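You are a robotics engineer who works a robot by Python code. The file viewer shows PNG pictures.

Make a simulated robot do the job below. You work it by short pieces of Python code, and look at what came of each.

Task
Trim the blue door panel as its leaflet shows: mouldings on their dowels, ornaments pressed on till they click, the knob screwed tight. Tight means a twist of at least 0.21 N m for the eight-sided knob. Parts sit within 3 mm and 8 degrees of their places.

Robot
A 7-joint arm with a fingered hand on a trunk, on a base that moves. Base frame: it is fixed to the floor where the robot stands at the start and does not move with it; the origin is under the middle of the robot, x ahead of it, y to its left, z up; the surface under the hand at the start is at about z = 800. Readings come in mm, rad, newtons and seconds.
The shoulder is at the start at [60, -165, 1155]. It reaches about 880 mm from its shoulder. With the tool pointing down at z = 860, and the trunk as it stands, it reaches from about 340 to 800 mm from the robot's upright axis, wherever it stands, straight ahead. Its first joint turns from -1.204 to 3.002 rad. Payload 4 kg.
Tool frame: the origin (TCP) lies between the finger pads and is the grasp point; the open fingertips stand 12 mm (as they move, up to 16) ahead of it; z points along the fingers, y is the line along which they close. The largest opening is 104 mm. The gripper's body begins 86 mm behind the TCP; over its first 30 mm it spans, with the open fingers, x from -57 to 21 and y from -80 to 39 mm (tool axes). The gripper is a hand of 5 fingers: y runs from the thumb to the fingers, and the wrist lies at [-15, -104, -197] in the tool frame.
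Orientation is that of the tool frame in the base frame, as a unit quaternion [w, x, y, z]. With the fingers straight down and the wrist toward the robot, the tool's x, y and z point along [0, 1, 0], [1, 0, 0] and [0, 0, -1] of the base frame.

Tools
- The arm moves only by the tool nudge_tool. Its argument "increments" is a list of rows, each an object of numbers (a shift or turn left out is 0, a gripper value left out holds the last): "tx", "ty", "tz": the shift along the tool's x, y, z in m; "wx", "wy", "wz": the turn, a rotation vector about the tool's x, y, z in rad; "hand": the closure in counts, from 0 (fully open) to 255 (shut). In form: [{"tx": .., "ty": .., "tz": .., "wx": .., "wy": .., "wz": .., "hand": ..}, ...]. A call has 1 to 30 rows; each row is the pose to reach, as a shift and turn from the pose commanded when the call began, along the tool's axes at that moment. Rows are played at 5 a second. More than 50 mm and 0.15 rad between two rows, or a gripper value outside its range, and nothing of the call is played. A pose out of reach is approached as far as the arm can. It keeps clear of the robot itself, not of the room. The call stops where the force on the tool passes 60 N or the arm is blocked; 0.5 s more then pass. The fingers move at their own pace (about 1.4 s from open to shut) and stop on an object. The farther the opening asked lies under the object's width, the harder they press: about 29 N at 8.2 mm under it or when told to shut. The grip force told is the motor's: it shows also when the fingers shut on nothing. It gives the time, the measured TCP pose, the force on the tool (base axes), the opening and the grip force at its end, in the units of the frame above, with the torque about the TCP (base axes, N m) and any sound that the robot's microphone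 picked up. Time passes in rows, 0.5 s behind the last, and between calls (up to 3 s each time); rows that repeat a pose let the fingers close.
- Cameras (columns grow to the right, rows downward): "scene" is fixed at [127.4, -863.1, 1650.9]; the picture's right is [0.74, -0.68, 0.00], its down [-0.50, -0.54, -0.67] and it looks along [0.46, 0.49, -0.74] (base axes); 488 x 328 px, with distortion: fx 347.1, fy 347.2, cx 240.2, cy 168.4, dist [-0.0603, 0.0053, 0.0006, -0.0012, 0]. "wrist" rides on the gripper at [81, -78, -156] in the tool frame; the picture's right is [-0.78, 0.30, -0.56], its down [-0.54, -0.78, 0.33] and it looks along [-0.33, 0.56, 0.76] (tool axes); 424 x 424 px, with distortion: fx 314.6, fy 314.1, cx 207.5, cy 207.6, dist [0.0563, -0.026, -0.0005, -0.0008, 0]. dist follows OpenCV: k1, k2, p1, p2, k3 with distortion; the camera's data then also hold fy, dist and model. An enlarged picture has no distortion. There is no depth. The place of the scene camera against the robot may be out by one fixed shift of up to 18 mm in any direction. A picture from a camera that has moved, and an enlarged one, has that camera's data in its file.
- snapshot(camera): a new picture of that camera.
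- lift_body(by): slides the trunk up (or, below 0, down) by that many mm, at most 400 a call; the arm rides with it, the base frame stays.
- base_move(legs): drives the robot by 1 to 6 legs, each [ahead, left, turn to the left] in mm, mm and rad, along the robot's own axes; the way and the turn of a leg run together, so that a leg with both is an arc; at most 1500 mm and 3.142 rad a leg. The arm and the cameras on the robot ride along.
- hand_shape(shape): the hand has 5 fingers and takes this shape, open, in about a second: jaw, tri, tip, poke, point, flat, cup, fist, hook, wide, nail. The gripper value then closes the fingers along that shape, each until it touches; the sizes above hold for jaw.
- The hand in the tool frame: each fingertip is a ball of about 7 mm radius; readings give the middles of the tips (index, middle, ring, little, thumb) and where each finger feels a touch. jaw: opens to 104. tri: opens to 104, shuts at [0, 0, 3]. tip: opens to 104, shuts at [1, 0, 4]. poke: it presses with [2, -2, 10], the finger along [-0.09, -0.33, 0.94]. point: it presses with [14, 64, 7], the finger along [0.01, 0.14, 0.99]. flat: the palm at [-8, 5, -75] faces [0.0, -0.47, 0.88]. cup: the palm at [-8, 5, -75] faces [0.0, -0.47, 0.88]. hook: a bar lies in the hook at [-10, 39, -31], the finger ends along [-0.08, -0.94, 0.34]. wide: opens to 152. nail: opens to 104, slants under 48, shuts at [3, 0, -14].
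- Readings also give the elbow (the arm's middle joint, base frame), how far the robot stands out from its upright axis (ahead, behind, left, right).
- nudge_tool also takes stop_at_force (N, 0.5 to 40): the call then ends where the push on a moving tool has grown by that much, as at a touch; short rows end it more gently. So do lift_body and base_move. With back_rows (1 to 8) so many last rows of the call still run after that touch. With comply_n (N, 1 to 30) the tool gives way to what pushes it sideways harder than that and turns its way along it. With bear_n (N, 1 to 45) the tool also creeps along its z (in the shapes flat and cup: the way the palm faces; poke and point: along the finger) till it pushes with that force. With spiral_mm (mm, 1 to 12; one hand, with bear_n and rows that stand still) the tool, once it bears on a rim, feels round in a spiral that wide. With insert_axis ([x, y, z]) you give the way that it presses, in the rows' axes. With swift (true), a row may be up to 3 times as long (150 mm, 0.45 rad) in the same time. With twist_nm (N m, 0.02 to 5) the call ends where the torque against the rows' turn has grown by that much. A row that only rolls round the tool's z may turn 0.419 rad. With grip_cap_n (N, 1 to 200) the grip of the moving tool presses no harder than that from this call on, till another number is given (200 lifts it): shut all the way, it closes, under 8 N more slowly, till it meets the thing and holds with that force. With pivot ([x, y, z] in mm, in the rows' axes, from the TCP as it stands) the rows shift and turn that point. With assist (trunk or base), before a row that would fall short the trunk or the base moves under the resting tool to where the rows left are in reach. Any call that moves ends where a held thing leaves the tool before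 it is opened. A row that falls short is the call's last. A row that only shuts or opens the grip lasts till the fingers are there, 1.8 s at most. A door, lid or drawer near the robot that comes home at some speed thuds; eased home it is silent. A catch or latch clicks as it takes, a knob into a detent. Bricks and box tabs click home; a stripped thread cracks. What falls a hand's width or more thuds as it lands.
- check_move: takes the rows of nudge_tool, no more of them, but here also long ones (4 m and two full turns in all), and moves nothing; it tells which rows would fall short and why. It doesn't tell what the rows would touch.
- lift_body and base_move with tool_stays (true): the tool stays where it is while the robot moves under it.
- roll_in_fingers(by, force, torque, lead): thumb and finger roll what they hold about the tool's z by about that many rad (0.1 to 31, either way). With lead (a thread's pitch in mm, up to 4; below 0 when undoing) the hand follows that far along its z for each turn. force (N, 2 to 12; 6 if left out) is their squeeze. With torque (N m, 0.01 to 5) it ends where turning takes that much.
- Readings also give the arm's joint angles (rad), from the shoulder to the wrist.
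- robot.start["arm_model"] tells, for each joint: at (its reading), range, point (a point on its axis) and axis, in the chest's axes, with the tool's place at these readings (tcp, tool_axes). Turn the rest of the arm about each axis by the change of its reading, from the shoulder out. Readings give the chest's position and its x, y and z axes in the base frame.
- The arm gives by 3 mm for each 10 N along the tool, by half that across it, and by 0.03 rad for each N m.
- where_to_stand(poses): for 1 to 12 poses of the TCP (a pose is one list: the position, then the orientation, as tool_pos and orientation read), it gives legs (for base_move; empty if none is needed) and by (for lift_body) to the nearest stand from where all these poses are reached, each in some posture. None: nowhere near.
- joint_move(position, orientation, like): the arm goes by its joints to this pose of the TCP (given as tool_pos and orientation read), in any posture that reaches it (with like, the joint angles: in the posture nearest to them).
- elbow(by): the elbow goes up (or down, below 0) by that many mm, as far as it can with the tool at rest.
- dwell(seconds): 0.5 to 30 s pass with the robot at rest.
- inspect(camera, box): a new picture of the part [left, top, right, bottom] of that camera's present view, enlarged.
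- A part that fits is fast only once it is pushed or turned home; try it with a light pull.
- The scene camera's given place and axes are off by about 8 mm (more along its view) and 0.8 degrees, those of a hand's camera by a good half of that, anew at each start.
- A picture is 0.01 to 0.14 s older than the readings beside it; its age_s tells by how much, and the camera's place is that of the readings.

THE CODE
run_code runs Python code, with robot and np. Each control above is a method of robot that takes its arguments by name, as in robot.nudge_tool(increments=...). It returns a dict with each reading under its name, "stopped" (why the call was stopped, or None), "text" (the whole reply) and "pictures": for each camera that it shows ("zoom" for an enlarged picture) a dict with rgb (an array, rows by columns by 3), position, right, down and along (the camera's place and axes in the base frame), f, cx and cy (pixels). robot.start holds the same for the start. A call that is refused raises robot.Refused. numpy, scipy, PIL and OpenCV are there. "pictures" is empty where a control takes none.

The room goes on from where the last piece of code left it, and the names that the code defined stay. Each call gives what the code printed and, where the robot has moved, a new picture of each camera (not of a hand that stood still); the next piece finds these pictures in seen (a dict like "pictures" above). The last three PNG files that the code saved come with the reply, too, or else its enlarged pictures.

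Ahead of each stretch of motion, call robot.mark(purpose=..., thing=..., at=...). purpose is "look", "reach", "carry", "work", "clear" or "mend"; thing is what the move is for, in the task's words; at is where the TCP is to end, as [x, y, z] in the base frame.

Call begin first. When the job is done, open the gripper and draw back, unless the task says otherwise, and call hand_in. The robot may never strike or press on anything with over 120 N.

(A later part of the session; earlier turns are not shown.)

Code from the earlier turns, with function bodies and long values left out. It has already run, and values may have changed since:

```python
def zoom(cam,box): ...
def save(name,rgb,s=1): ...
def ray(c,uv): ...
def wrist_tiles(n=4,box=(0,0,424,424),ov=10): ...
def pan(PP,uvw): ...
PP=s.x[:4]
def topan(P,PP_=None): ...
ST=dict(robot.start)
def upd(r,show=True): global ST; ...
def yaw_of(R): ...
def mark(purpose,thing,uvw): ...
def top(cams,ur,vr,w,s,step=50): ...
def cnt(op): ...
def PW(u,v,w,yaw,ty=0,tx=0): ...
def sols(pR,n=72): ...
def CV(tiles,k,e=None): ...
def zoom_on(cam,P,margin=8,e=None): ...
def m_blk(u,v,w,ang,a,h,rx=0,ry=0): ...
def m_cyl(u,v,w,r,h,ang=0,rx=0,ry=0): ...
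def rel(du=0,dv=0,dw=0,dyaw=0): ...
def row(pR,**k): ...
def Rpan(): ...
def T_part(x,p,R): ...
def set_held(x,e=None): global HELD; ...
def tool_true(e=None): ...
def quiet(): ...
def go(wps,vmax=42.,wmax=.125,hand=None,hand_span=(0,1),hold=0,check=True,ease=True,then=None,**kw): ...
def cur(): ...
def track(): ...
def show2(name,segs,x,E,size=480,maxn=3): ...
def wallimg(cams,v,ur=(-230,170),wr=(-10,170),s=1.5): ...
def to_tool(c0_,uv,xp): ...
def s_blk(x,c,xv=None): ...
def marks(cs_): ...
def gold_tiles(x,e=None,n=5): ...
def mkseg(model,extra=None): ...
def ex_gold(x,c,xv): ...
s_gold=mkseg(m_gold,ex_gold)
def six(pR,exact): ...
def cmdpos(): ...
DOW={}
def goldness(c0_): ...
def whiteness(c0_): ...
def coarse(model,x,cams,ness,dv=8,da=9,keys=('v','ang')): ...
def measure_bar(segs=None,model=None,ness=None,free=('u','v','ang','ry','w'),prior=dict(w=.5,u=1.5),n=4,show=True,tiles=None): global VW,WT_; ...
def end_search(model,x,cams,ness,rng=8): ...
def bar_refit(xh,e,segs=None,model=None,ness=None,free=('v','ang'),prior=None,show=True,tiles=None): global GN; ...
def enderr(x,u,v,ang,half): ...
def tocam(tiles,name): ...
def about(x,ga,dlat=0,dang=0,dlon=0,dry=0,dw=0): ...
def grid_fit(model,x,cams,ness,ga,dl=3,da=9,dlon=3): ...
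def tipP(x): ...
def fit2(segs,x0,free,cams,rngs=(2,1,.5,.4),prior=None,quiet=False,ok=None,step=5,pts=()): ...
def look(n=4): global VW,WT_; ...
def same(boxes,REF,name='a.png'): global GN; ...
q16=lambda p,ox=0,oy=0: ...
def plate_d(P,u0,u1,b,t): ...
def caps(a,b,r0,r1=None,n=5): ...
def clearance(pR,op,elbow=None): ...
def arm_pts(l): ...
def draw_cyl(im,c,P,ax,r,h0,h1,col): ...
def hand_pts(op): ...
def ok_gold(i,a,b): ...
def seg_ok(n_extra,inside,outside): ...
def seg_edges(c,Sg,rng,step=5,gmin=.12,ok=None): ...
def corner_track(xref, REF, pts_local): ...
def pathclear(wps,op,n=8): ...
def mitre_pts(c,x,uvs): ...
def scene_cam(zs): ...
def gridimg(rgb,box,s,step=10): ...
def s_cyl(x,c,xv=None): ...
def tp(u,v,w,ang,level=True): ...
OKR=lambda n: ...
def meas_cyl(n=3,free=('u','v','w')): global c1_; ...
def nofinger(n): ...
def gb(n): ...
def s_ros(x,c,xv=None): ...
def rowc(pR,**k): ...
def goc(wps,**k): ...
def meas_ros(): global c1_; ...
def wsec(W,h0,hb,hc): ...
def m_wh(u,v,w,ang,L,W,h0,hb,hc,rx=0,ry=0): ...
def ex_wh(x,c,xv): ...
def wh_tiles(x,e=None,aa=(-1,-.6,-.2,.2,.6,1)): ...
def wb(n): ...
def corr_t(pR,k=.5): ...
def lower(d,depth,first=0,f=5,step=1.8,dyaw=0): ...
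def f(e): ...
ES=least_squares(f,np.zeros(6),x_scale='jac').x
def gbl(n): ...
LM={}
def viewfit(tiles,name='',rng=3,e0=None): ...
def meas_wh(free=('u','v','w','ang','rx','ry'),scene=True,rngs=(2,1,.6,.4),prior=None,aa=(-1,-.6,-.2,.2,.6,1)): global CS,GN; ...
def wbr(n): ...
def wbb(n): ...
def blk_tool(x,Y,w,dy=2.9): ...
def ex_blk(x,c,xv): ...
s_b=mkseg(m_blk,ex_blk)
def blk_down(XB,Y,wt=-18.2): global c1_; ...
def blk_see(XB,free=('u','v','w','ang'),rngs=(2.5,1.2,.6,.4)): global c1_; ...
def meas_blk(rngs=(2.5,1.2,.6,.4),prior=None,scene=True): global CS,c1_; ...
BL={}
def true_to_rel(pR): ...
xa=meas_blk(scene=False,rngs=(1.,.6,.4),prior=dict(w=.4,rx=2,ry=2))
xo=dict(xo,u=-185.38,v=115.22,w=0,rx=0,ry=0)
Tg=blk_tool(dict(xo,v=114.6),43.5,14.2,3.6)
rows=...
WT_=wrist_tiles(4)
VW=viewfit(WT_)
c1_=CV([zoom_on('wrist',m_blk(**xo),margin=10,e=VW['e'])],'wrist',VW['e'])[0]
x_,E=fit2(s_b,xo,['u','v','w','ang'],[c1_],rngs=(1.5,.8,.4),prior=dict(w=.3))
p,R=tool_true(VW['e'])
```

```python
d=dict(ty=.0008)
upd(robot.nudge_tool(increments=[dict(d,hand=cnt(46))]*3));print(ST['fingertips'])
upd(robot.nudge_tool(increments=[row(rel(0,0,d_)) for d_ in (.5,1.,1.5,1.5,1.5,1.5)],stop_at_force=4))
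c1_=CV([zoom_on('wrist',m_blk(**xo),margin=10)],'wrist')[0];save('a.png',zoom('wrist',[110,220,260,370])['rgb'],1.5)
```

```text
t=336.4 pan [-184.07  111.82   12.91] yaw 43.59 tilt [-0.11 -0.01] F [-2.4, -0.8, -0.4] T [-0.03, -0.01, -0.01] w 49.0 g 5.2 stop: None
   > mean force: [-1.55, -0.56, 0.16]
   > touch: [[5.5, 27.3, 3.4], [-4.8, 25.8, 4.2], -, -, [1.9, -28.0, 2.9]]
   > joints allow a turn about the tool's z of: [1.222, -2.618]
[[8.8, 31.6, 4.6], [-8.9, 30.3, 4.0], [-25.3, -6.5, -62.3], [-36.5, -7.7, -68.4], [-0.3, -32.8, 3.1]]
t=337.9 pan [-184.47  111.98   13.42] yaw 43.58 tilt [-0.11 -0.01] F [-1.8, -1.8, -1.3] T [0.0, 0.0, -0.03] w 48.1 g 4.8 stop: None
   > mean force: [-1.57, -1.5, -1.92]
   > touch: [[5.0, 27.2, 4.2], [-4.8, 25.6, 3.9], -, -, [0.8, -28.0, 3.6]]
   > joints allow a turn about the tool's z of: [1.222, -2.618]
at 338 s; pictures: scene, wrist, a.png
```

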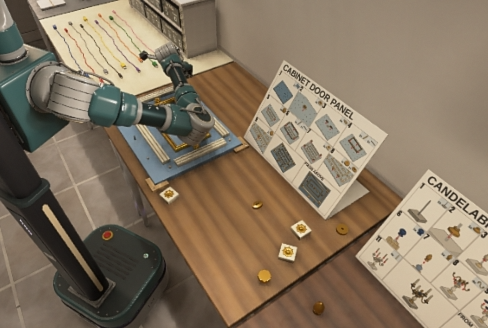

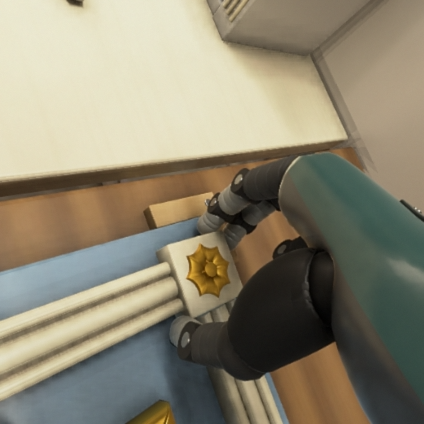

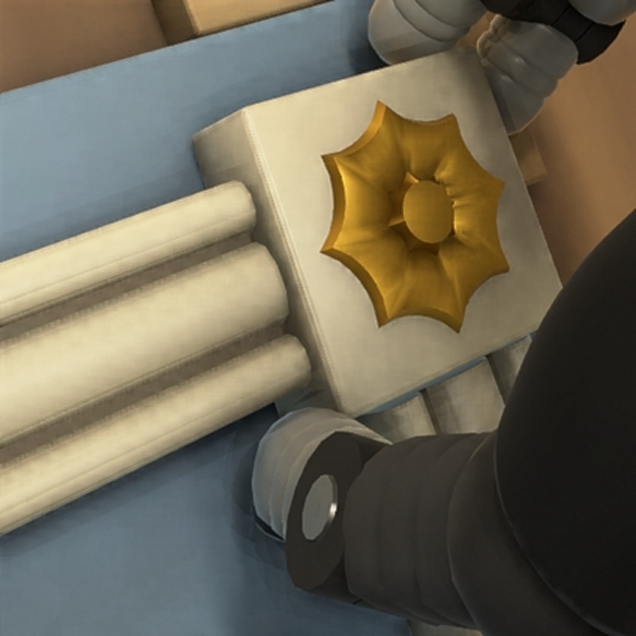

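```python
mark('clear','corner block',[-165,105,52])
upd(robot.nudge_tool(increments=[row(rel(0,0,-.8),hand=cnt(58))]*2))
go([rel(0,0,14),PW(-176,109,42,42),PW(-150,100,56,36)],vmax=25,check=False)
LM['bFL']=(s_b,dict(u=-185.38,v=115.22,w=0,ang=88.2,a=21.,h=16.1),wb)
XB=BL['b2'];Y=XB['ang']-45
mark('reach','corner block',[XB['u'],XB['v'],-5])
upd(robot.lift_body(by=180,tool_stays=True));print(ST['joint angles'],topan(np.array(ST['elbow'])))
wps=[PW(150,60,66,0),PW(450,65,58,-33),blk_tool(XB,Y,27,3.6)]
pathclear(wps,66);go(wps+[blk_tool(XB,Y,-5)],check='only')
```

```text
t=339.4 pan [-183.74  112.74   14.42] yaw 43.54 tilt [-0.08 -0.04] F [0.1, 0.0, 0.0] T [0.01, -0.03, 0.0] w 58.2 g 0.0 stop: None
   > joints allow a turn about the tool's z of: [1.222, -2.618]
t=340.8 pan [-149.65  101.65   55.81] yaw 36.12 tilt [0.22 0.26] F [-0.3, -0.7, 0.4] T [0.01, 0.02, 0.01] w 58.2 g 0.0 stop: None
   > joints allow a turn about the tool's z of: [0.873, -3.491]
t=344.0 pan [-149.43  102.02   55.13] yaw 36.14 tilt [0.26 0.17] F [-0.2, 1.0, -0.9] T [0.03, 0.0, -0.03] w 58.2 g 0.0 stop: None
[0.609, 0.567, -1.018, 1.59, 0.337, -1.03, 0.838] [228.266 -70.872 288.183]
[array([ 98., 550., 279.]), array([ 88., 259., 316.]), array([ 60., 113., 306.])]
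21 every row is in reach
at 344 s; pictures: scene, wrist
```

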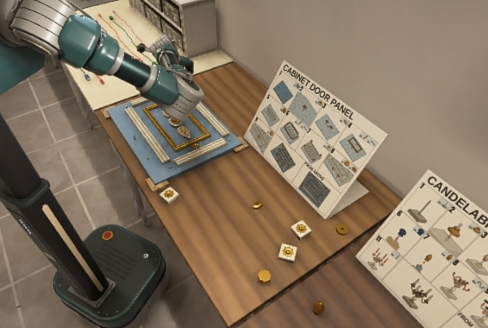

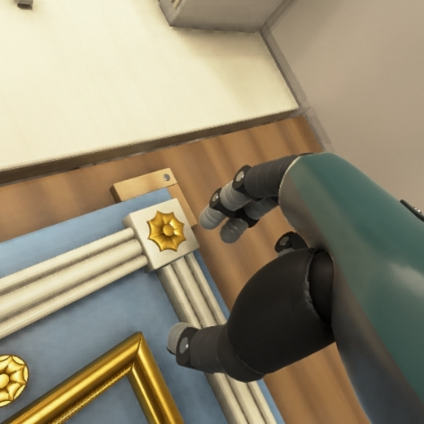

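```python
go(wps,hand=cnt(66),hand_span=(.4,1),hold=1,grip_cap_n=9);print(ST['joint angles'],topan(np.array(ST['elbow'])))
x=blk_see(XB,free=('u','v','w','ang'),rngs=(4,2,1,.5))
Ts=[zoom('scene',b) for b in ([100,75,190,135],[160,75,250,135],[110,125,200,185],[165,120,255,180])];cP=CV(Ts,'scene',ES)
save('b.png',top(cP,(-240,240),(-200,170),13,2.4,50));save('c.png',Ts[0]['rgb'],2)
```

```text
t=348.7 pan [592.51  89.97  27.04] yaw -46.19 tilt [ 0.03 -0.07] F [0.2, 0.4, 0.6] T [0.01, -0.01, 0.04] w 65.6 g 0.1 stop: None
   > joints allow a turn about the tool's z of: [1.571, 0.0]
[-0.33, 1.587, -0.934, 1.257, 0.323, -0.318, 2.452] [ 459.41  -137.594  509.683]
u=595.57(0.06) v=89.51(0.02) w=-18.46(0.11) ang=-1.28(0.06) n [249] mad 0.069
in tool [-2.48  1.95 45.5 ] rel ang -0.09 [[8.7, 40.6, 4.0], [-8.3, 40.6, 3.9], [-24.9, -6.4, -55.1], [-35.6, -7.9, -62.0], [-0.3, -41.0, 2.1]]
at 349 s; pictures: scene, wrist, a.png, b.png, c.png
```

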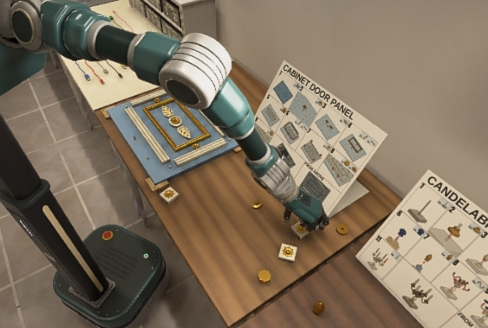

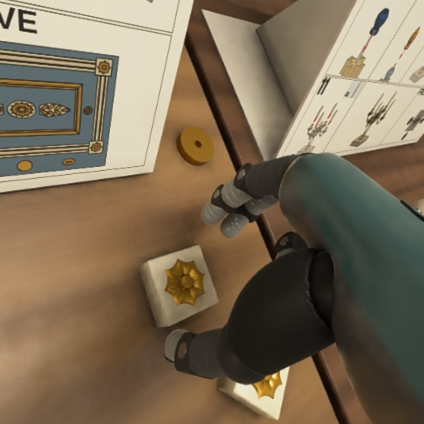

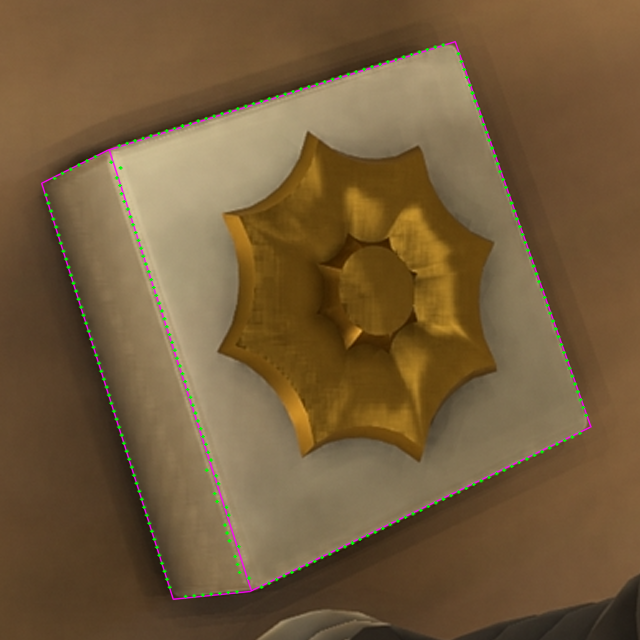

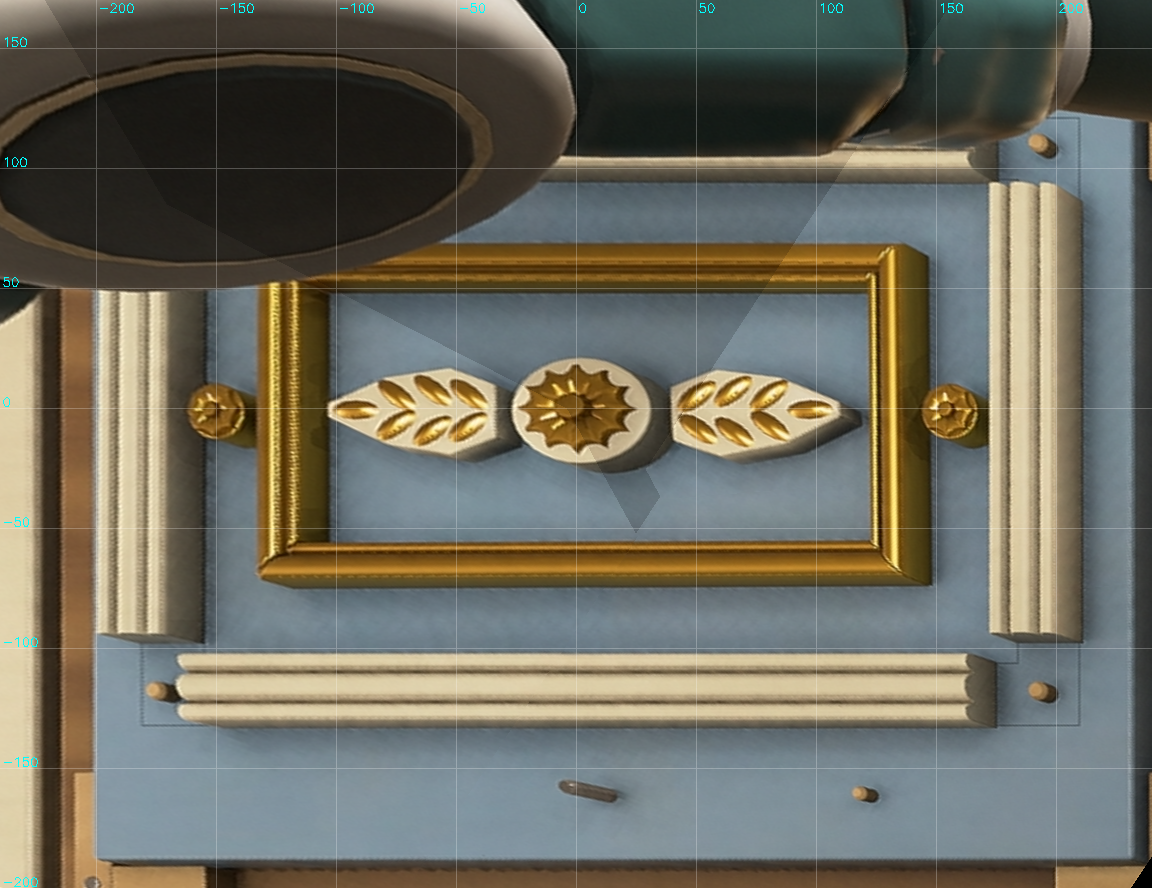

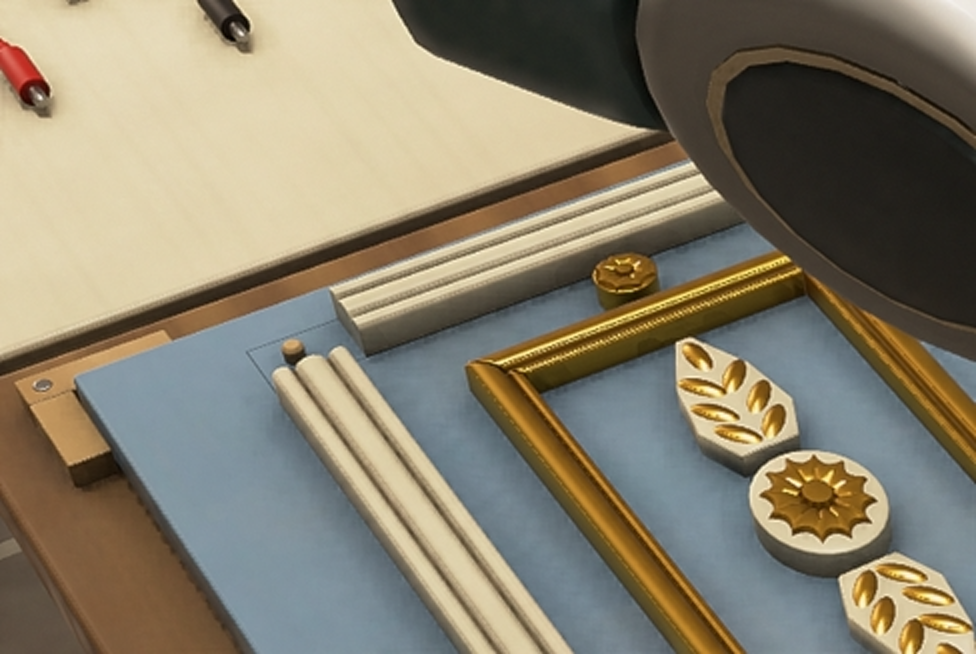

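```python
zW=zoom('wrist',[160,110,231,181]);cWa=CV([zW],'wrist')[0]
d=ray(cWa,np.array([222.,205.]));P=cWa['position']+d*((PP[2]-13-cWa['position'][2])/d[2]);print(topan(P))
x0=dict(u=topan(P)[0],v=topan(P)[1],w=-18.2,ang=0,r=17.,h=6.)
cWs=CV([zoom_on('scene',m_cyl(**x0),margin=10)],'scene',ES)[0]
XWA,E=fit2(s_cyl,x0,['u','v','r','h'],[cWa,cWs],rngs=(4,2,1,.6));show2('b.png',s_cyl,XWA,E)
XB=dict(x,w=-18.3);Y=XB['ang']-45.3
def blk_down(XB,Y,wt=-18.2,dy=3.8):
    d=topan(cur()[0])-topan(cmdpos());T=dict(XB,u=XB['u']-.5*d[0],v=XB['v']-.5*d[1])
    goc([blk_tool(T,Y,wt+13.8+w_,dy) for w_ in (24,17,10,5,2,0,0)],stop_at_force=2.5)
    return blk_see(XB)
x=blk_down(XB,Y)
```

```text
[660.238 193.255 -13.   ]
u=658.79(0.05) v=192.31(0.03) r=17.01(0.04) h=8.15(0.09) n [125, 20] mad 0.036
t=351.2 pan [591.04  84.44  -3.52] yaw -46.64 tilt [ 0.14 -0.22] F [-0.7, 0.9, 0.8] T [-0.02, 0.02, 0.0] w 65.6 g 0.1 stop: None
   > joints allow a turn about the tool's z of: [1.571, 0.0]
u=594.81(0.07) v=89.11(0.02) w=-18.13(0.10) ang=-1.23(0.07) n [253] mad 0.062
in tool [ 0.77  6.01 14.59] rel ang 0.41 [[8.7, 40.6, 4.0], [-8.3, 40.6, 3.9], [-24.9, -6.4, -55.1], [-35.6, -7.9, -62.0], [-0.3, -41.0, 2.1]]
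at 351 s; pictures: scene, wrist, b.png, a.png
```

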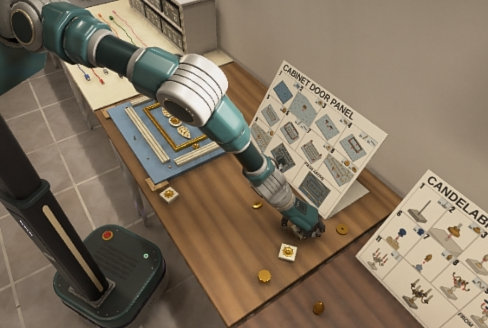

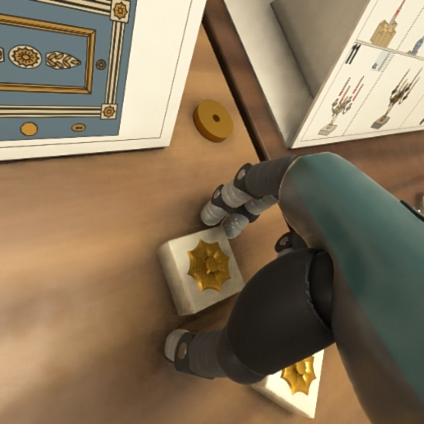

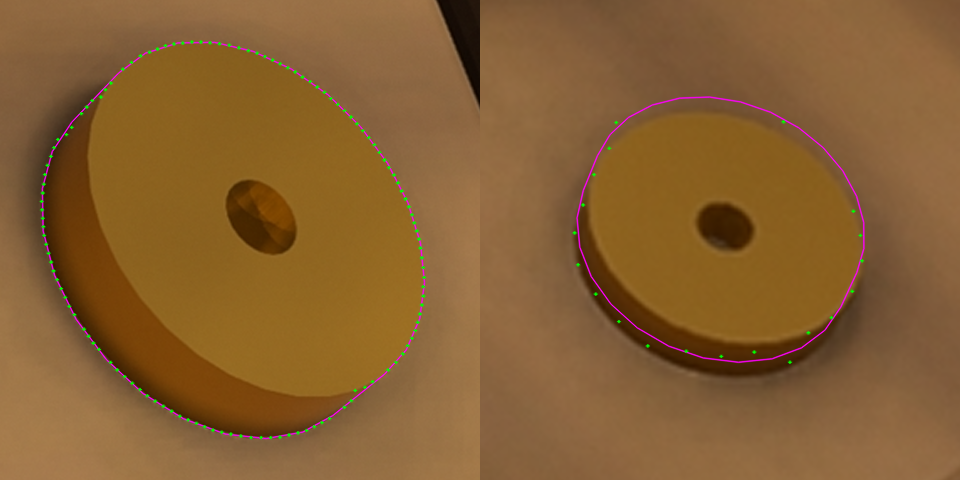

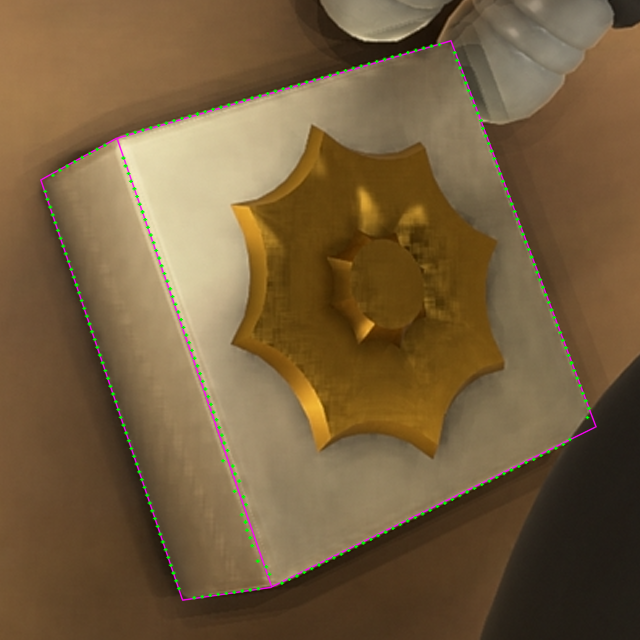

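```python
def blk_shut(x,tx,ty,tz=0,cap=9):
    d=dict(tx=tx/1e3,ty=ty/1e3,tz=tz/1e3)
    upd(robot.nudge_tool(increments=[dict(d),dict(d,hand=cnt(43)),dict(d,hand=cnt(43))],grip_cap_n=cap))
    p,R=cur();x0=T_part(x,p+R@np.array([0,4.5,14.2]),Rpan());x0.update(rx=0,ry=0,ang=x['ang'])
    return blk_see(x0)
x=blk_shut(x,1.0,2.0,.3)
```

```text
t=353.1 pan [593.23  87.96  -4.71] yaw -46.70 tilt [ 0.09 -0.11] F [0.2, -1.5, 0.6] T [0.02, -0.02, 0.0] w 47.4 g 8.9 stop: None
   > mean force: [-0.1, 0.16, 0.07]
   > touch: [[5.8, 26.0, 3.6], [-5.0, 25.6, 4.4], -, -, [-0.3, -27.6, 2.9]]
   > joints allow a turn about the tool's z of: [1.571, 0.0]
u=595.59(0.06) v=90.14(0.02) w=-18.03(0.09) ang=-1.28(0.07) n [249] mad 0.044
in tool [-0.06  3.24 13.32] rel ang 0.41 [[9.4, 29.4, 3.8], [-9.3, 30.2, 3.1], [-25.8, -6.2, -60.8], [-35.7, -8.1, -67.0], [-0.1, -32.5, 2.3]]
at 353 s; pictures: scene, wrist, a.png
```

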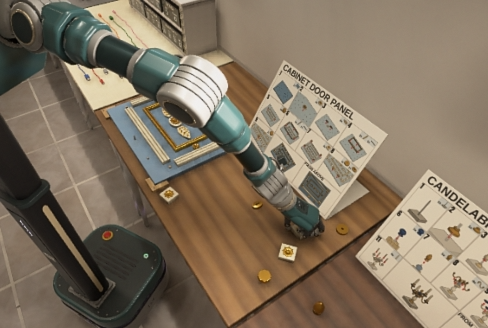

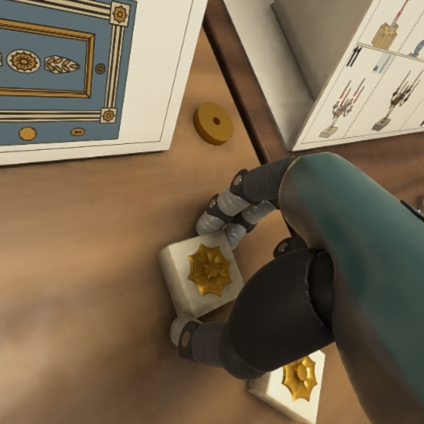

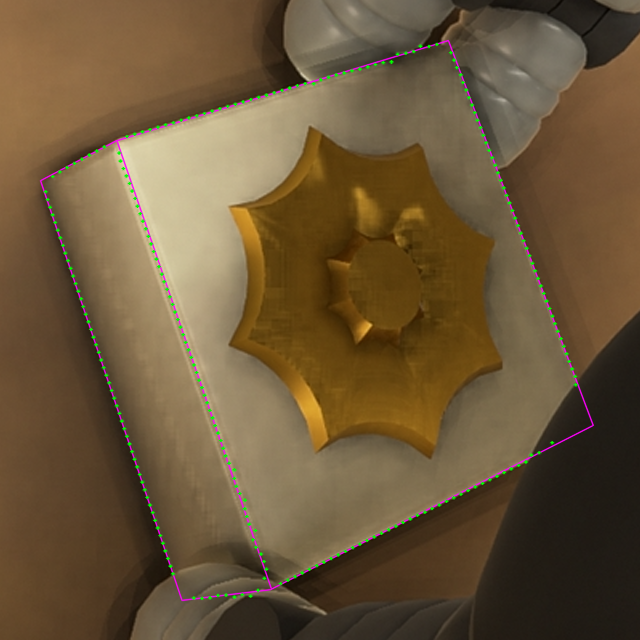

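```python
set_held(x)
wps=[rel(0,0,14),PW(575,84,38,-46.5),PW(380,85,54,-46),PW(215,106,48,-45.5),tp(186.6,116.4,23,0)]
pathclear(wps,48);print(clearance(tp(185.4,115.2,0,0),58));go(wps+[tp(185.4,115.2,0,0)],check='only')
mark('carry','corner block',[183,113,14])
go(wps,hold=1);print(ST['joint angles'],topan(np.array(ST['elbow'])))
xa=meas_blk()
```

```text
in hand [-0.06  3.24 13.32] [   0.01   -0.14 -134.59]
[array([ 50., 106., 305.]), array([ 54., 110., 305.]), array([ 71., 135., 308.]), array([ 57., 316., 287.]), array([ 44., 474., 279.])]
[ 30.197 501.714 278.639]
13 every row is in reach
t=356.7 pan [182.94 115.48  35.55] yaw -45.33 tilt [ 0.14 -0.1 ] F [0.7, -0.6, -0.6] T [-0.01, -0.01, 0.04] w 47.2 g 8.6 stop: None
   > touch: [[5.0, 26.5, 4.4], [-4.4, 27.5, 4.6], -, -, [0.3, -27.3, 3.6]]
   > joints allow a turn about the tool's z of: [1.396, -1.396]
[0.188, 0.977, -0.705, 1.792, 0.26, -1.546, 1.976] [ 385.776 -129.736  329.883]
view: lines 3 mad 0.005 dowels 0 mad 0.000 marks ['gf', 'gr', 'wf', 'wr'] mad 0.352 e [ 1.3  0.7  0.3 -2.2  0.6  0.4] sd tcp [0.15 0.11 0.31]
{'u': 186.26, 'v': 116.24, 'w': 22.45, 'ang': -0.01, 'rx': -0.04, 'ry': 0.04}
u=185.92(0.05) v=116.44(0.05) w=22.93(0.06) ang=-0.26(0.10) rx=-0.80(0.19) ry=0.13(0.09) n [232, 70] mad 0.098
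true-cmd [-0.49 -0.25 -0.77] [-1.5  3.7 -0.4]
at 357 s; pictures: scene, wrist, a.png
```

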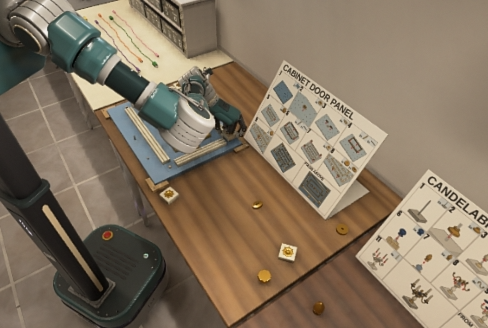

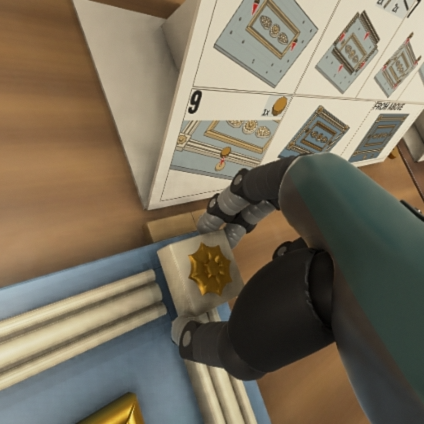

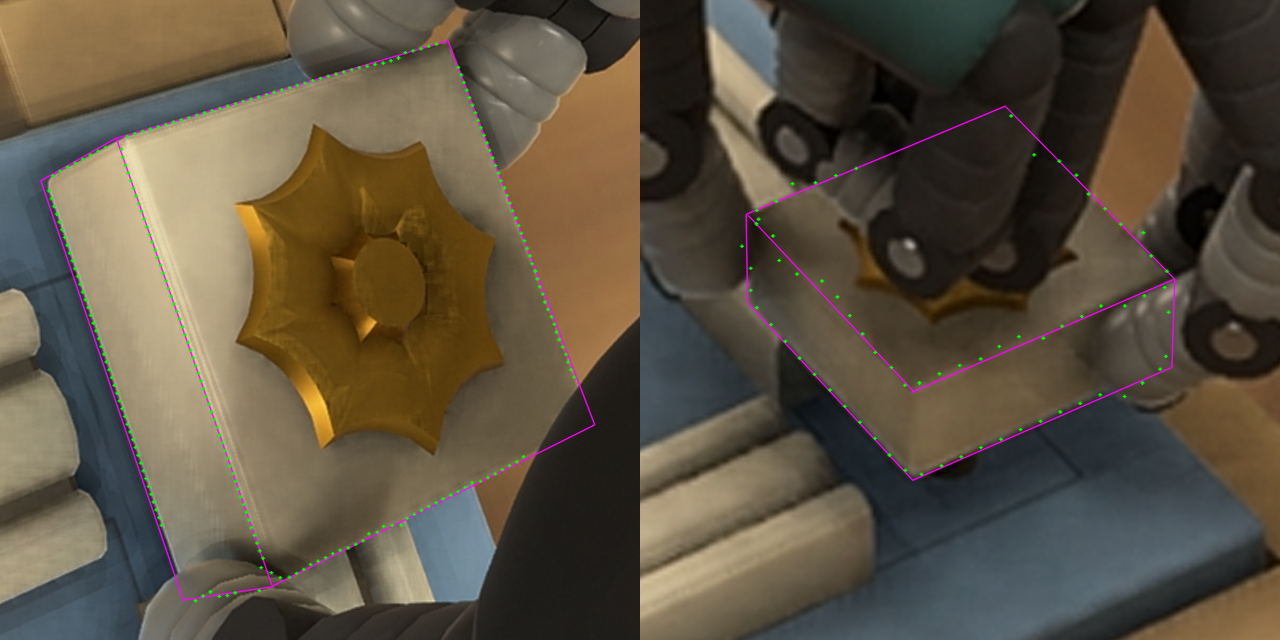

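```python
xa=dict(xa,u=186.1,v=116.3,w=22.7,rx=-.3,ry=0);set_held(xa,VW['e']);DOW.pop('b11',None)
LM['gr']=(s_gold,dict(LM['gr'][1],ang=-89.8),gbl)
goc([corr_t(tp(186.5,116.3,w_,0,False),.6) for w_ in (19,15.5,12,9,9)],stop_at_force=3)
xa=meas_blk(rngs=(1.5,.8,.4),prior=dict(w=.4,rx=1,ry=1))
```

```text
in hand [ 0.1   3.16 13.07] [  -0.24   -0.18 -134.84]
t=358.0 pan [183.98 114.36  23.3 ] yaw -45.33 tilt [0.15 0.04] F [-0.3, 0.4, 0.0] T [0.0, 0.01, -0.04] w 47.2 g 8.6 stop: None
   > touch: [[5.0, 26.8, 4.1], [-4.5, 27.1, 3.7], -, -, [-0.2, -26.4, 2.9]]
   > joints allow a turn about the tool's z of: [1.571, -1.396]
view: lines 0 mad 0.000 dowels 0 mad 0.000 marks ['gf', 'wf', 'wr'] mad 0.105 e [ 0.2  0.4 -0.4 -0.2 -0.  -0.7] sd tcp [0.18 0.13 0.34]
{'u': 185.94, 'v': 116.15, 'w': 10.55, 'ang': -0.15, 'rx': -0.14, 'ry': -0.1}
u=186.66(0.05) v=116.31(0.05) w=9.78(0.04) ang=-0.12(0.10) rx=-0.66(0.19) ry=-0.56(0.10) n [200, 72] mad 0.086
true-cmd [-0.83  0.07  1.  ] [-2.4 -1.8 -2.3]
at 358 s; pictures: scene, wrist, a.png
```

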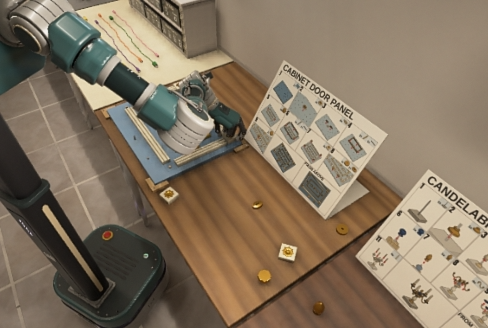

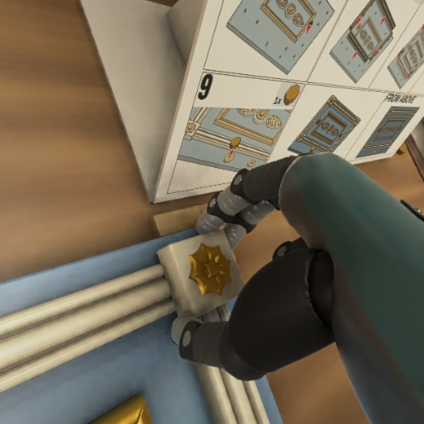

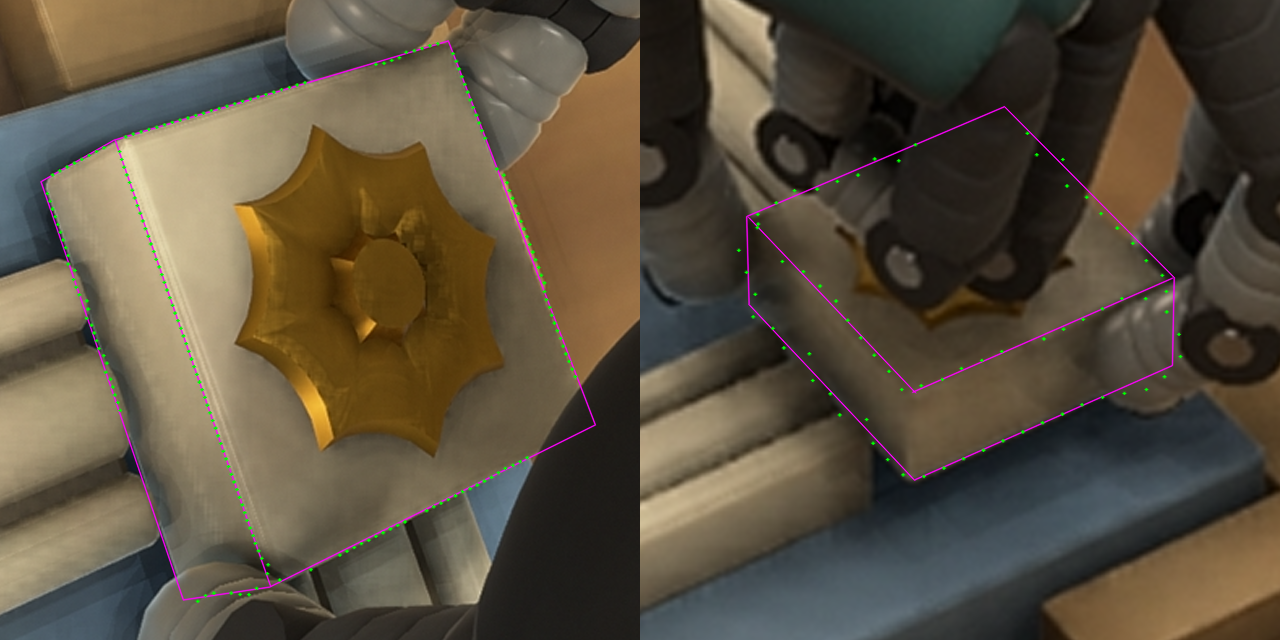

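```python
xa=dict(xa,u=186.5,v=116.25,w=10,rx=-.3,ry=-.2);set_held(xa,VW['e'])
rows=[row(rel(-.6,-.6,-1)),row(rel(-1.05,-.95,-2.5))]+[row(rel(-1.05,-.95,-d_)) for d_ in (3.8,5.3,7,8.5,10,11.2,12.2,12.2)]
upd(robot.nudge_tool(increments=rows,stop_at_force=8));print(ST['fingertips'])
xa=meas_blk(rngs=(1.5,.8,.4),prior=dict(w=.4,rx=1,ry=1))
```

```text
in hand [-0.23  3.62 13.61] [  -0.4    -0.28 -134.81]
t=360.2 pan [183.82 114.32  10.85] yaw -45.35 tilt [0.28 0.05] F [-0.5, 0.4, 5.9] T [-0.06, -0.02, -0.04] w 47.5 g 8.6 stop: None
   > touch: [[4.9, 25.8, 3.9], [-5.4, 26.3, 3.7], -, -, [-1.2, -27.4, 2.9]]
   > joints allow a turn about the tool's z of: [1.571, -1.571]
   > heard: snap
[[9.4, 29.4, 3.8], [-9.3, 30.2, 3.1], [-25.1, -4.0, -66.3], [-36.4, -6.6, -69.9], [-1.4, -32.5, 2.6]]
view: lines 0 mad 0.000 dowels 0 mad 0.000 marks ['gf', 'gr', 'wf', 'wr'] mad 0.175 e [ 0.6  0.1 -1.5 -1.4 -0.8 -0. ] sd tcp [0.2  0.15 0.35]
{'u': 185.82, 'v': 116.05, 'w': -1.47, 'ang': -0.18, 'rx': -0.22, 'ry': -0.06}
u=186.44(0.06) v=115.76(0.06) w=-1.50(0.05) ang=0.24(0.10) rx=-0.50(0.17) ry=-1.23(0.10) n [148, 60] mad 0.048
true-cmd [-0.57  0.61  2.13] [-0.8  0.3 -3.5]
at 360 s; pictures: scene, wrist, a.png
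```

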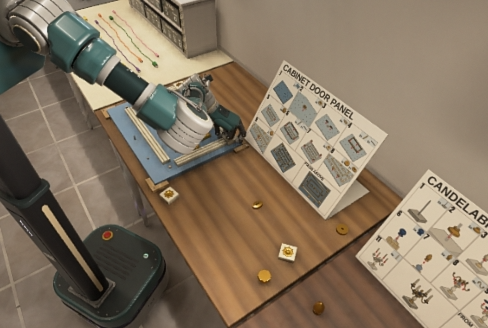

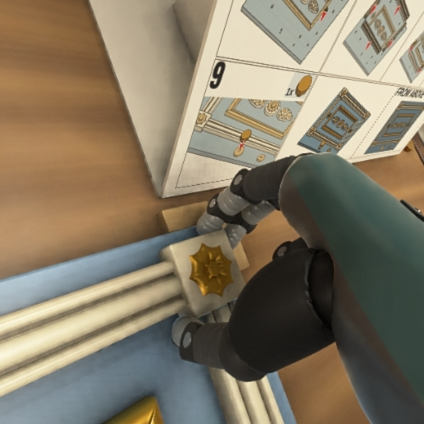

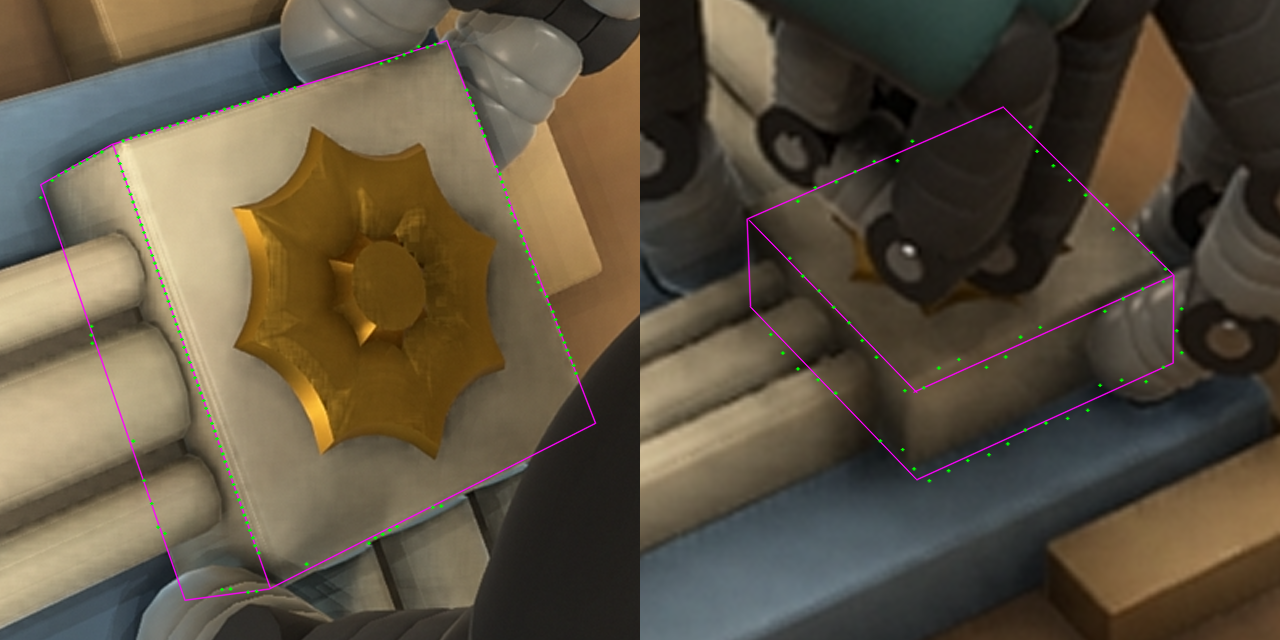

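```python
mark('work','corner block',[183,113,14])
upd(robot.nudge_tool(increments=[row(rel(0,0,d_)) for d_ in (1.2,2.2,2.9,3.4,3.4,3.4,3.4)],stop_at_force=9))
for k,x0 in (('b1',BL['b1']),('b3',BL['b3'])):
    cs=CV([zoom_on('scene',m_blk(**x0),margin=10)],'scene',ES);x,E=fit2(s_b,x0,['u','v','ang'],cs,rngs=(3,1.5,.8));BL[k]=x
quiet()
```

```text
t=361.8 pan [182.26 113.26  13.87] yaw -45.29 tilt [ 0.15 -0.14] F [-2.1, -0.9, -0.3] T [0.01, 0.03, -0.01] w 46.8 g 8.9 stop: None
   > mean force: [-1.38, -0.51, 0.0]
   > touch: [[4.9, 26.4, 3.7], [-4.6, 25.6, 4.1], -, -, [-0.2, -27.5, 3.1]]
   > joints allow a turn about the tool's z of: [1.571, -1.571]
u=280.27(0.04) v=-166.53(0.03) ang=12.59(0.12) n [90] mad 0.093
u=632.15(0.03) v=10.07(0.03) ang=38.18(0.08) n [93] mad 0.027
at 362 s; pictures: scene, wrist, n.png
```

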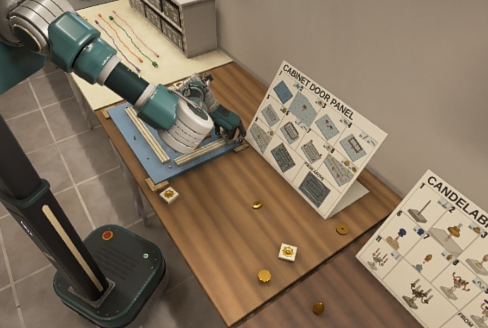

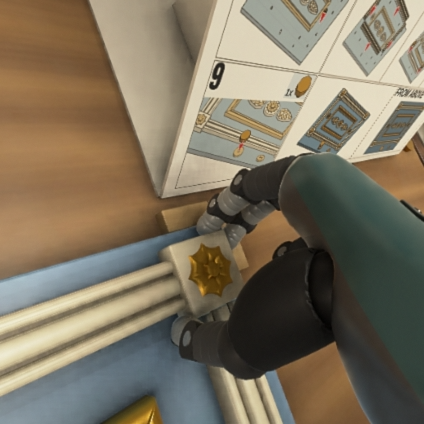

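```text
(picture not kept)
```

```python
upd(robot.nudge_tool(increments=[row(rel(0.2,-.3,d_)) for d_ in (.6,1.2,1.2,1.2,1.2)],stop_at_force=4))
def chk(wps):
    t=robot.check_move(increments=[rowc(w) for w in wps])['text'].split('\n');print(t[0][:400])
b3=BL['b3'];b1=BL['b1']
A=[PW(190,105,50,-50),PW(420,50,55,-75),blk_tool(b3,-97,25),blk_tool(b3,-97,-5),blk_tool(b3,-97,40),PW(400,-40,50,-115),PW(183,-113,40,-135),PW(183,-113,13,-135)]
chk(A)
chk(A+[PW(183,-113,45,-135),blk_tool(b1,-122.4,30),blk_tool(b1,-122.4,-5)])
chk(A+[PW(183,-113,45,-135),PW(230,-130,45,-80),blk_tool(b1,-32.4,30),blk_tool(b1,-32.4,-5),blk_tool(b1,-32.4,45),PW(50,-80,50,50),PW(-183,-113,40,135),PW(-183,-113,13,135)])
B=[PW(190,105,50,-40),PW(420,50,55,-20),blk_tool(b3,-7,25),blk_tool(b3,-7,-5),blk_tool(b3,-7,40),PW(300,-10,50,50),PW(50,-60,50,100),PW(-183,-113,40,135),PW(-183,-113,13,135)]
chk(B)
chk(B+[PW(-183,-113,45,135),PW(50,-100,50,140),blk_tool(b1,147.6,30),blk_tool(b1,147.6,-5),blk_tool(b1,147.6,45),PW(230,-130,45,175),PW(183,-113,40,225),PW(183,-113,13,225)])
for nm,pR in (('NR',PW(183,-113,13,-135)),('b3',blk_tool(b3,-97,-5))):
    print(nm)
    for q,e_ in sols(pR,24):
        if e_[2]>200: print('  ',q.round(2),e_.round())
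```

```text
t=363.0 pan [182.43 112.96  14.3 ] yaw -45.22 tilt [ 0.18 -0.16] F [-1.2, 0.8, -2.4] T [0.02, 0.01, 0.04] w 46.6 g 9.2 stop: None
   > mean force: [-0.49, 0.57, -2.81]
   > touch: [[4.4, 26.6, 3.9], [-5.6, 25.9, 4.1], -, -, [-0.1, -27.9, 2.2]]
   > joints allow a turn about the tool's z of: [1.571, -1.571]
would fall short: row 7, 8 (row 7: the arm would meet the robot's body; short by 90.0 mm and 0.14 rad; another posture of the arm reaches the last pose; with assist the robot looks for a place from which the rows are in reach)
would fall short: row 7, 8, 9, 10, 11 (row 7: the arm would meet the robot's body; short by 90.0 mm and 0.14 rad; another posture of the arm reaches the last pose; with assist the robot looks for a place from which the rows are in reach)
would fall short: row 7, 8, 9, 10, 11, 12, 13, 14, 15, 16 (row 7: the arm would meet the robot's body; short by 90.0 mm and 0.14 rad; another posture of the arm reaches the last pose; with assist the robot looks for a place from which the rows are in reach)
would fall short: row 8, 9 (row 8: the arm would meet the robot's body; short by 119.0 mm and 2.81 rad; another posture of the arm reaches the last pose; with assist the robot looks for a place from which the rows are in reach)
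would fall short: row 8, 9, 10, 11, 12, 13, 14, 15, 16, 17 (row 8: the arm would meet the robot's body; short by 119.0 mm and 2.81 rad; another posture of the arm reaches the last pose; with assist the robot looks for a place from which the rows are in reach)
NR
   [ 0.63  1.07 -1.51  1.93  1.25 -1.55 -2.5 ] [370. -70. 380.]
   [ 0.63  1.07 -1.51  1.93 -1.89  1.55  0.65] [370. -70. 380.]
   [ 0.24  1.01 -1.01  1.93  1.1  -1.76 -2.58] [ 385. -120.  337.]
   [ 0.24  1.01 -1.01  1.93 -2.04  1.76  0.56] [ 385. -120.  337.]
   [-0.02  0.87 -0.64  1.93  0.93 -1.95 -2.7 ] [ 383. -173.  294.]
   [-0.02  0.87 -0.64  1.93 -2.21  1.95  0.44] [ 383. -173.  294.]
   [ 1.34  0.9  -2.43  1.93  1.52 -1.12 -2.41] [293.   6. 459.]
   [ 1.34  0.9  -2.43  1.93 -1.62  1.12  0.73] [293.   6. 459.]
   [ 1.05  1.03 -2.03  1.93  1.39 -1.34 -2.44] [338. -27. 422.]
   [ 1.05  1.03 -2.03  1.93 -1.76  1.34  0.7 ] [338. -27. 422.]
b3
   [-0.7   1.02  0.27  1.14  0.61 -1.09  1.97] [ 471. -247.  380.]
   [-0.7   1.02  0.27  1.14 -2.53  1.09 -1.17] [ 471. -247.  380.]
   [-0.62  0.89  0.42  1.14  0.45 -1.16  1.83] [ 456. -265.  346.]
   [-0.62  0.89  0.42  1.14 -2.69  1.16 -1.31] [ 456. -265.  346.]
   [-0.52  0.77  0.58  1.14  0.29 -1.22  1.68] [ 433. -275.  312.]
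   [-0.52  0.77  0.58  1.14 -2.85  1.22 -1.46] [ 433. -275.  312.]
   [ 2.62  2.37 -2.57  1.14  0.29 -1.22  1.68] [ 433. -275.  312.]
   [ 2.62  2.37 -2.57  1.14 -2.85  1.22 -1.46] [ 433. -275.  312.]
   [-0.41  0.67  0.73  1.14  0.12 -1.25  1.53] [ 405. -276.  281.]
   [ 2.73  2.48 -2.41  1.14  0.12 -1.25  1.53] [ 405. -276.  281.]
   [-0.29  0.57  0.88  1.14 -0.05 -1.25  1.38] [ 373. -268.  255.]
   [-0.16  0.49  1.04  1.14 -0.22 -1.23  1.23] [ 340. -251.  235.]
   [-0.02  0.43  1.2   1.14 -0.39 -1.19  1.08] [ 308. -227.  223.]
   [-0.02  0.43  1.2   1.14  2.76  1.19 -2.06] [ 308. -227.  223.]
   [ 0.12  0.39  1.37  1.14 -0.55 -1.12  0.94] [ 279. -197.  220.]
   [ 0.12  0.39  1.37  1.14  2.59  1.12 -2.2 ] [ 279. -197.  220.]
   [ 0.26  0.38  1.54  1.14 -0.7  -1.04  0.81] [ 255. -163.  227.]
   [ 0.26  0.38  1.54  1.14  2.44  1.04 -2.33] [ 255. -163.  227.]
   [ 0.41  0.39  1.7   1.14 -0.85 -0.94  0.69] [ 238. -128.  241.]
   [ 0.41  0.39  1.7   1.14  2.29  0.94 -2.46] [ 238. -128.  241.]
   [ 0.56  0.41  1.87  1.14 -1.   -0.82  0.57] [228. -94. 263.]
   [ 0.56  0.41  1.87  1.14  2.14  0.82 -2.57] [228. -94. 263.]
   [ 0.7   0.47  2.04  1.14 -1.15 -0.69  0.47] [227. -63. 291.]
   [ 0.7   0.47  2.04  1.14  2.    0.69 -2.67] [227. -63. 291.]
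   [ 0.83  0.54  2.2   1.14 -1.3  -0.56  0.39] [235. -37. 324.]
   [ 0.83  0.54  2.2   1.14  1.85  0.56 -2.75] [235. -37. 324.]
   [ 0.95  0.62  2.35  1.14 -1.46 -0.42  0.33] [251. -19. 358.]
   [ 0.95  0.62  2.35  1.14  1.68  0.42 -2.81] [251. -19. 358.]
   [ 1.07  0.73  2.5   1.14 -1.68 -0.27  0.33] [273.  -9. 392.]
   [ 1.07  0.73  2.5   1.14  1.46  0.27 -2.81] [273.  -9. 392.]
   [ 0.59  1.47 -1.91  1.14  1.21 -0.64  2.42] [ 451. -121.  477.]
   [ 0.59  1.47 -1.91  1.14 -1.93  0.64 -0.72] [ 451. -121.  477.]
   [-0.51  1.42 -0.6   1.14  1.06 -0.77  2.32] [ 469. -156.  462.]
   [-0.51  1.42 -0.6   1.14 -2.08  0.77 -0.82] [ 469. -156.  462.]
   [ 2.64  1.72  2.54  1.14  1.06 -0.77  2.32] [ 469. -156.  462.]
   [ 2.64  1.72  2.54  1.14 -2.08  0.77 -0.82] [ 469. -156.  462.]
   [-0.74  1.29 -0.14  1.14  0.92 -0.89  2.22] [ 478. -190.  440.]
   [-0.74  1.29 -0.14  1.14 -2.23  0.89 -0.93] [ 478. -190.  440.]
   [-0.75  1.16  0.09  1.14  0.77 -1.    2.1 ] [ 479. -221.  412.]
   [-0.75  1.16  0.09  1.14 -2.38  1.   -1.04] [ 479. -221.  412.]
at 363 s; pictures: scene, wrist
```

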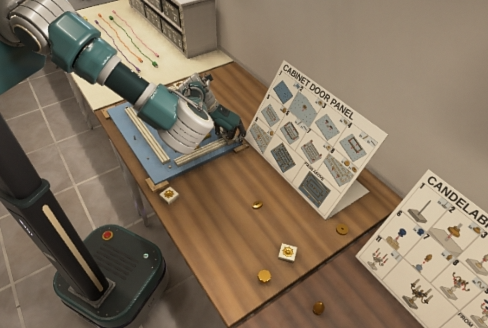

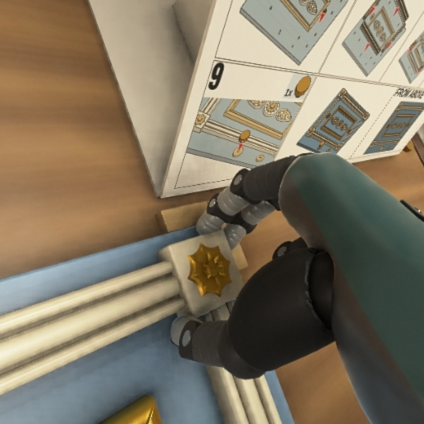

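```python
mark('clear','corner block',[190,108,45])
upd(robot.nudge_tool(increments=[row(rel(0,0,-1),hand=cnt(58))]*2))
LM['bFR']=(s_b,dict(u=185.38,v=115.22,w=0,ang=0.1,a=20.8,h=16.1),wb);LM['bFL'][1]['a']=20.8
XB=BL['b3'];Y=XB['ang']-45
wps=[rel(0,0,14),PW(195,106,46,-44),PW(430,52,56,-24),blk_tool(XB,Y,27,3.6)]
pathclear(wps,66);go(wps+[blk_tool(XB,Y,-5)],check='only')
mark('reach','corner block',[XB['u'],XB['v'],-5])
go(wps,hand=cnt(66),hand_span=(.4,1),hold=1);print(ST['joint angles'],topan(np.array(ST['elbow'])))
x=blk_see(XB,rngs=(4,2,1,.5))
chk([blk_tool(XB,Y,-5),blk_tool(XB,Y,40),PW(450,-5,52,25),PW(250,-30,54,60),PW(50,-60,54,95),PW(-183,-113,40,135),PW(-183,-113,13,135)])
```

```text
t=364.5 pan [184.26 112.82  14.32] yaw -45.30 tilt [ 0.2  -0.05] F [0.6, 0.2, 0.8] T [0.0, 0.01, 0.03] w 58.9 g 0.0 stop: None
   > joints allow a turn about the tool's z of: [1.571, -1.571]
[array([ 28., 500., 278.]), array([ 35., 492., 278.]), array([ 50., 286., 284.]), array([ 97., 143., 331.])]
15 every row is in reach
t=371.5 pan [630.24   6.34  27.48] yaw -6.61 tilt [-0.01  0.14] F [-0.1, -0.5, -0.8] T [-0.01, 0.03, 0.0] w 67.2 g 0.1 stop: None
   > joints allow a turn about the tool's z of: [2.793, -0.698]
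[-0.723, 0.654, 0.981, 1.093, 1.408, -0.759, -0.723] [ 439.934 -340.976  324.783]
u=631.09(0.05) v=13.25(0.04) w=-18.24(0.11) ang=38.20(0.06) n [250] mad 0.061
in tool [-0.04  6.86 45.74] rel ang -0.19 [[9.2, 40.2, 4.1], [-8.7, 40.0, 4.2], [-25.0, -7.4, -54.7], [-35.9, -7.8, -62.6], [0.0, -40.7, 2.8]]
every row is in reach
at 372 s; pictures: scene, wrist, a.png
```

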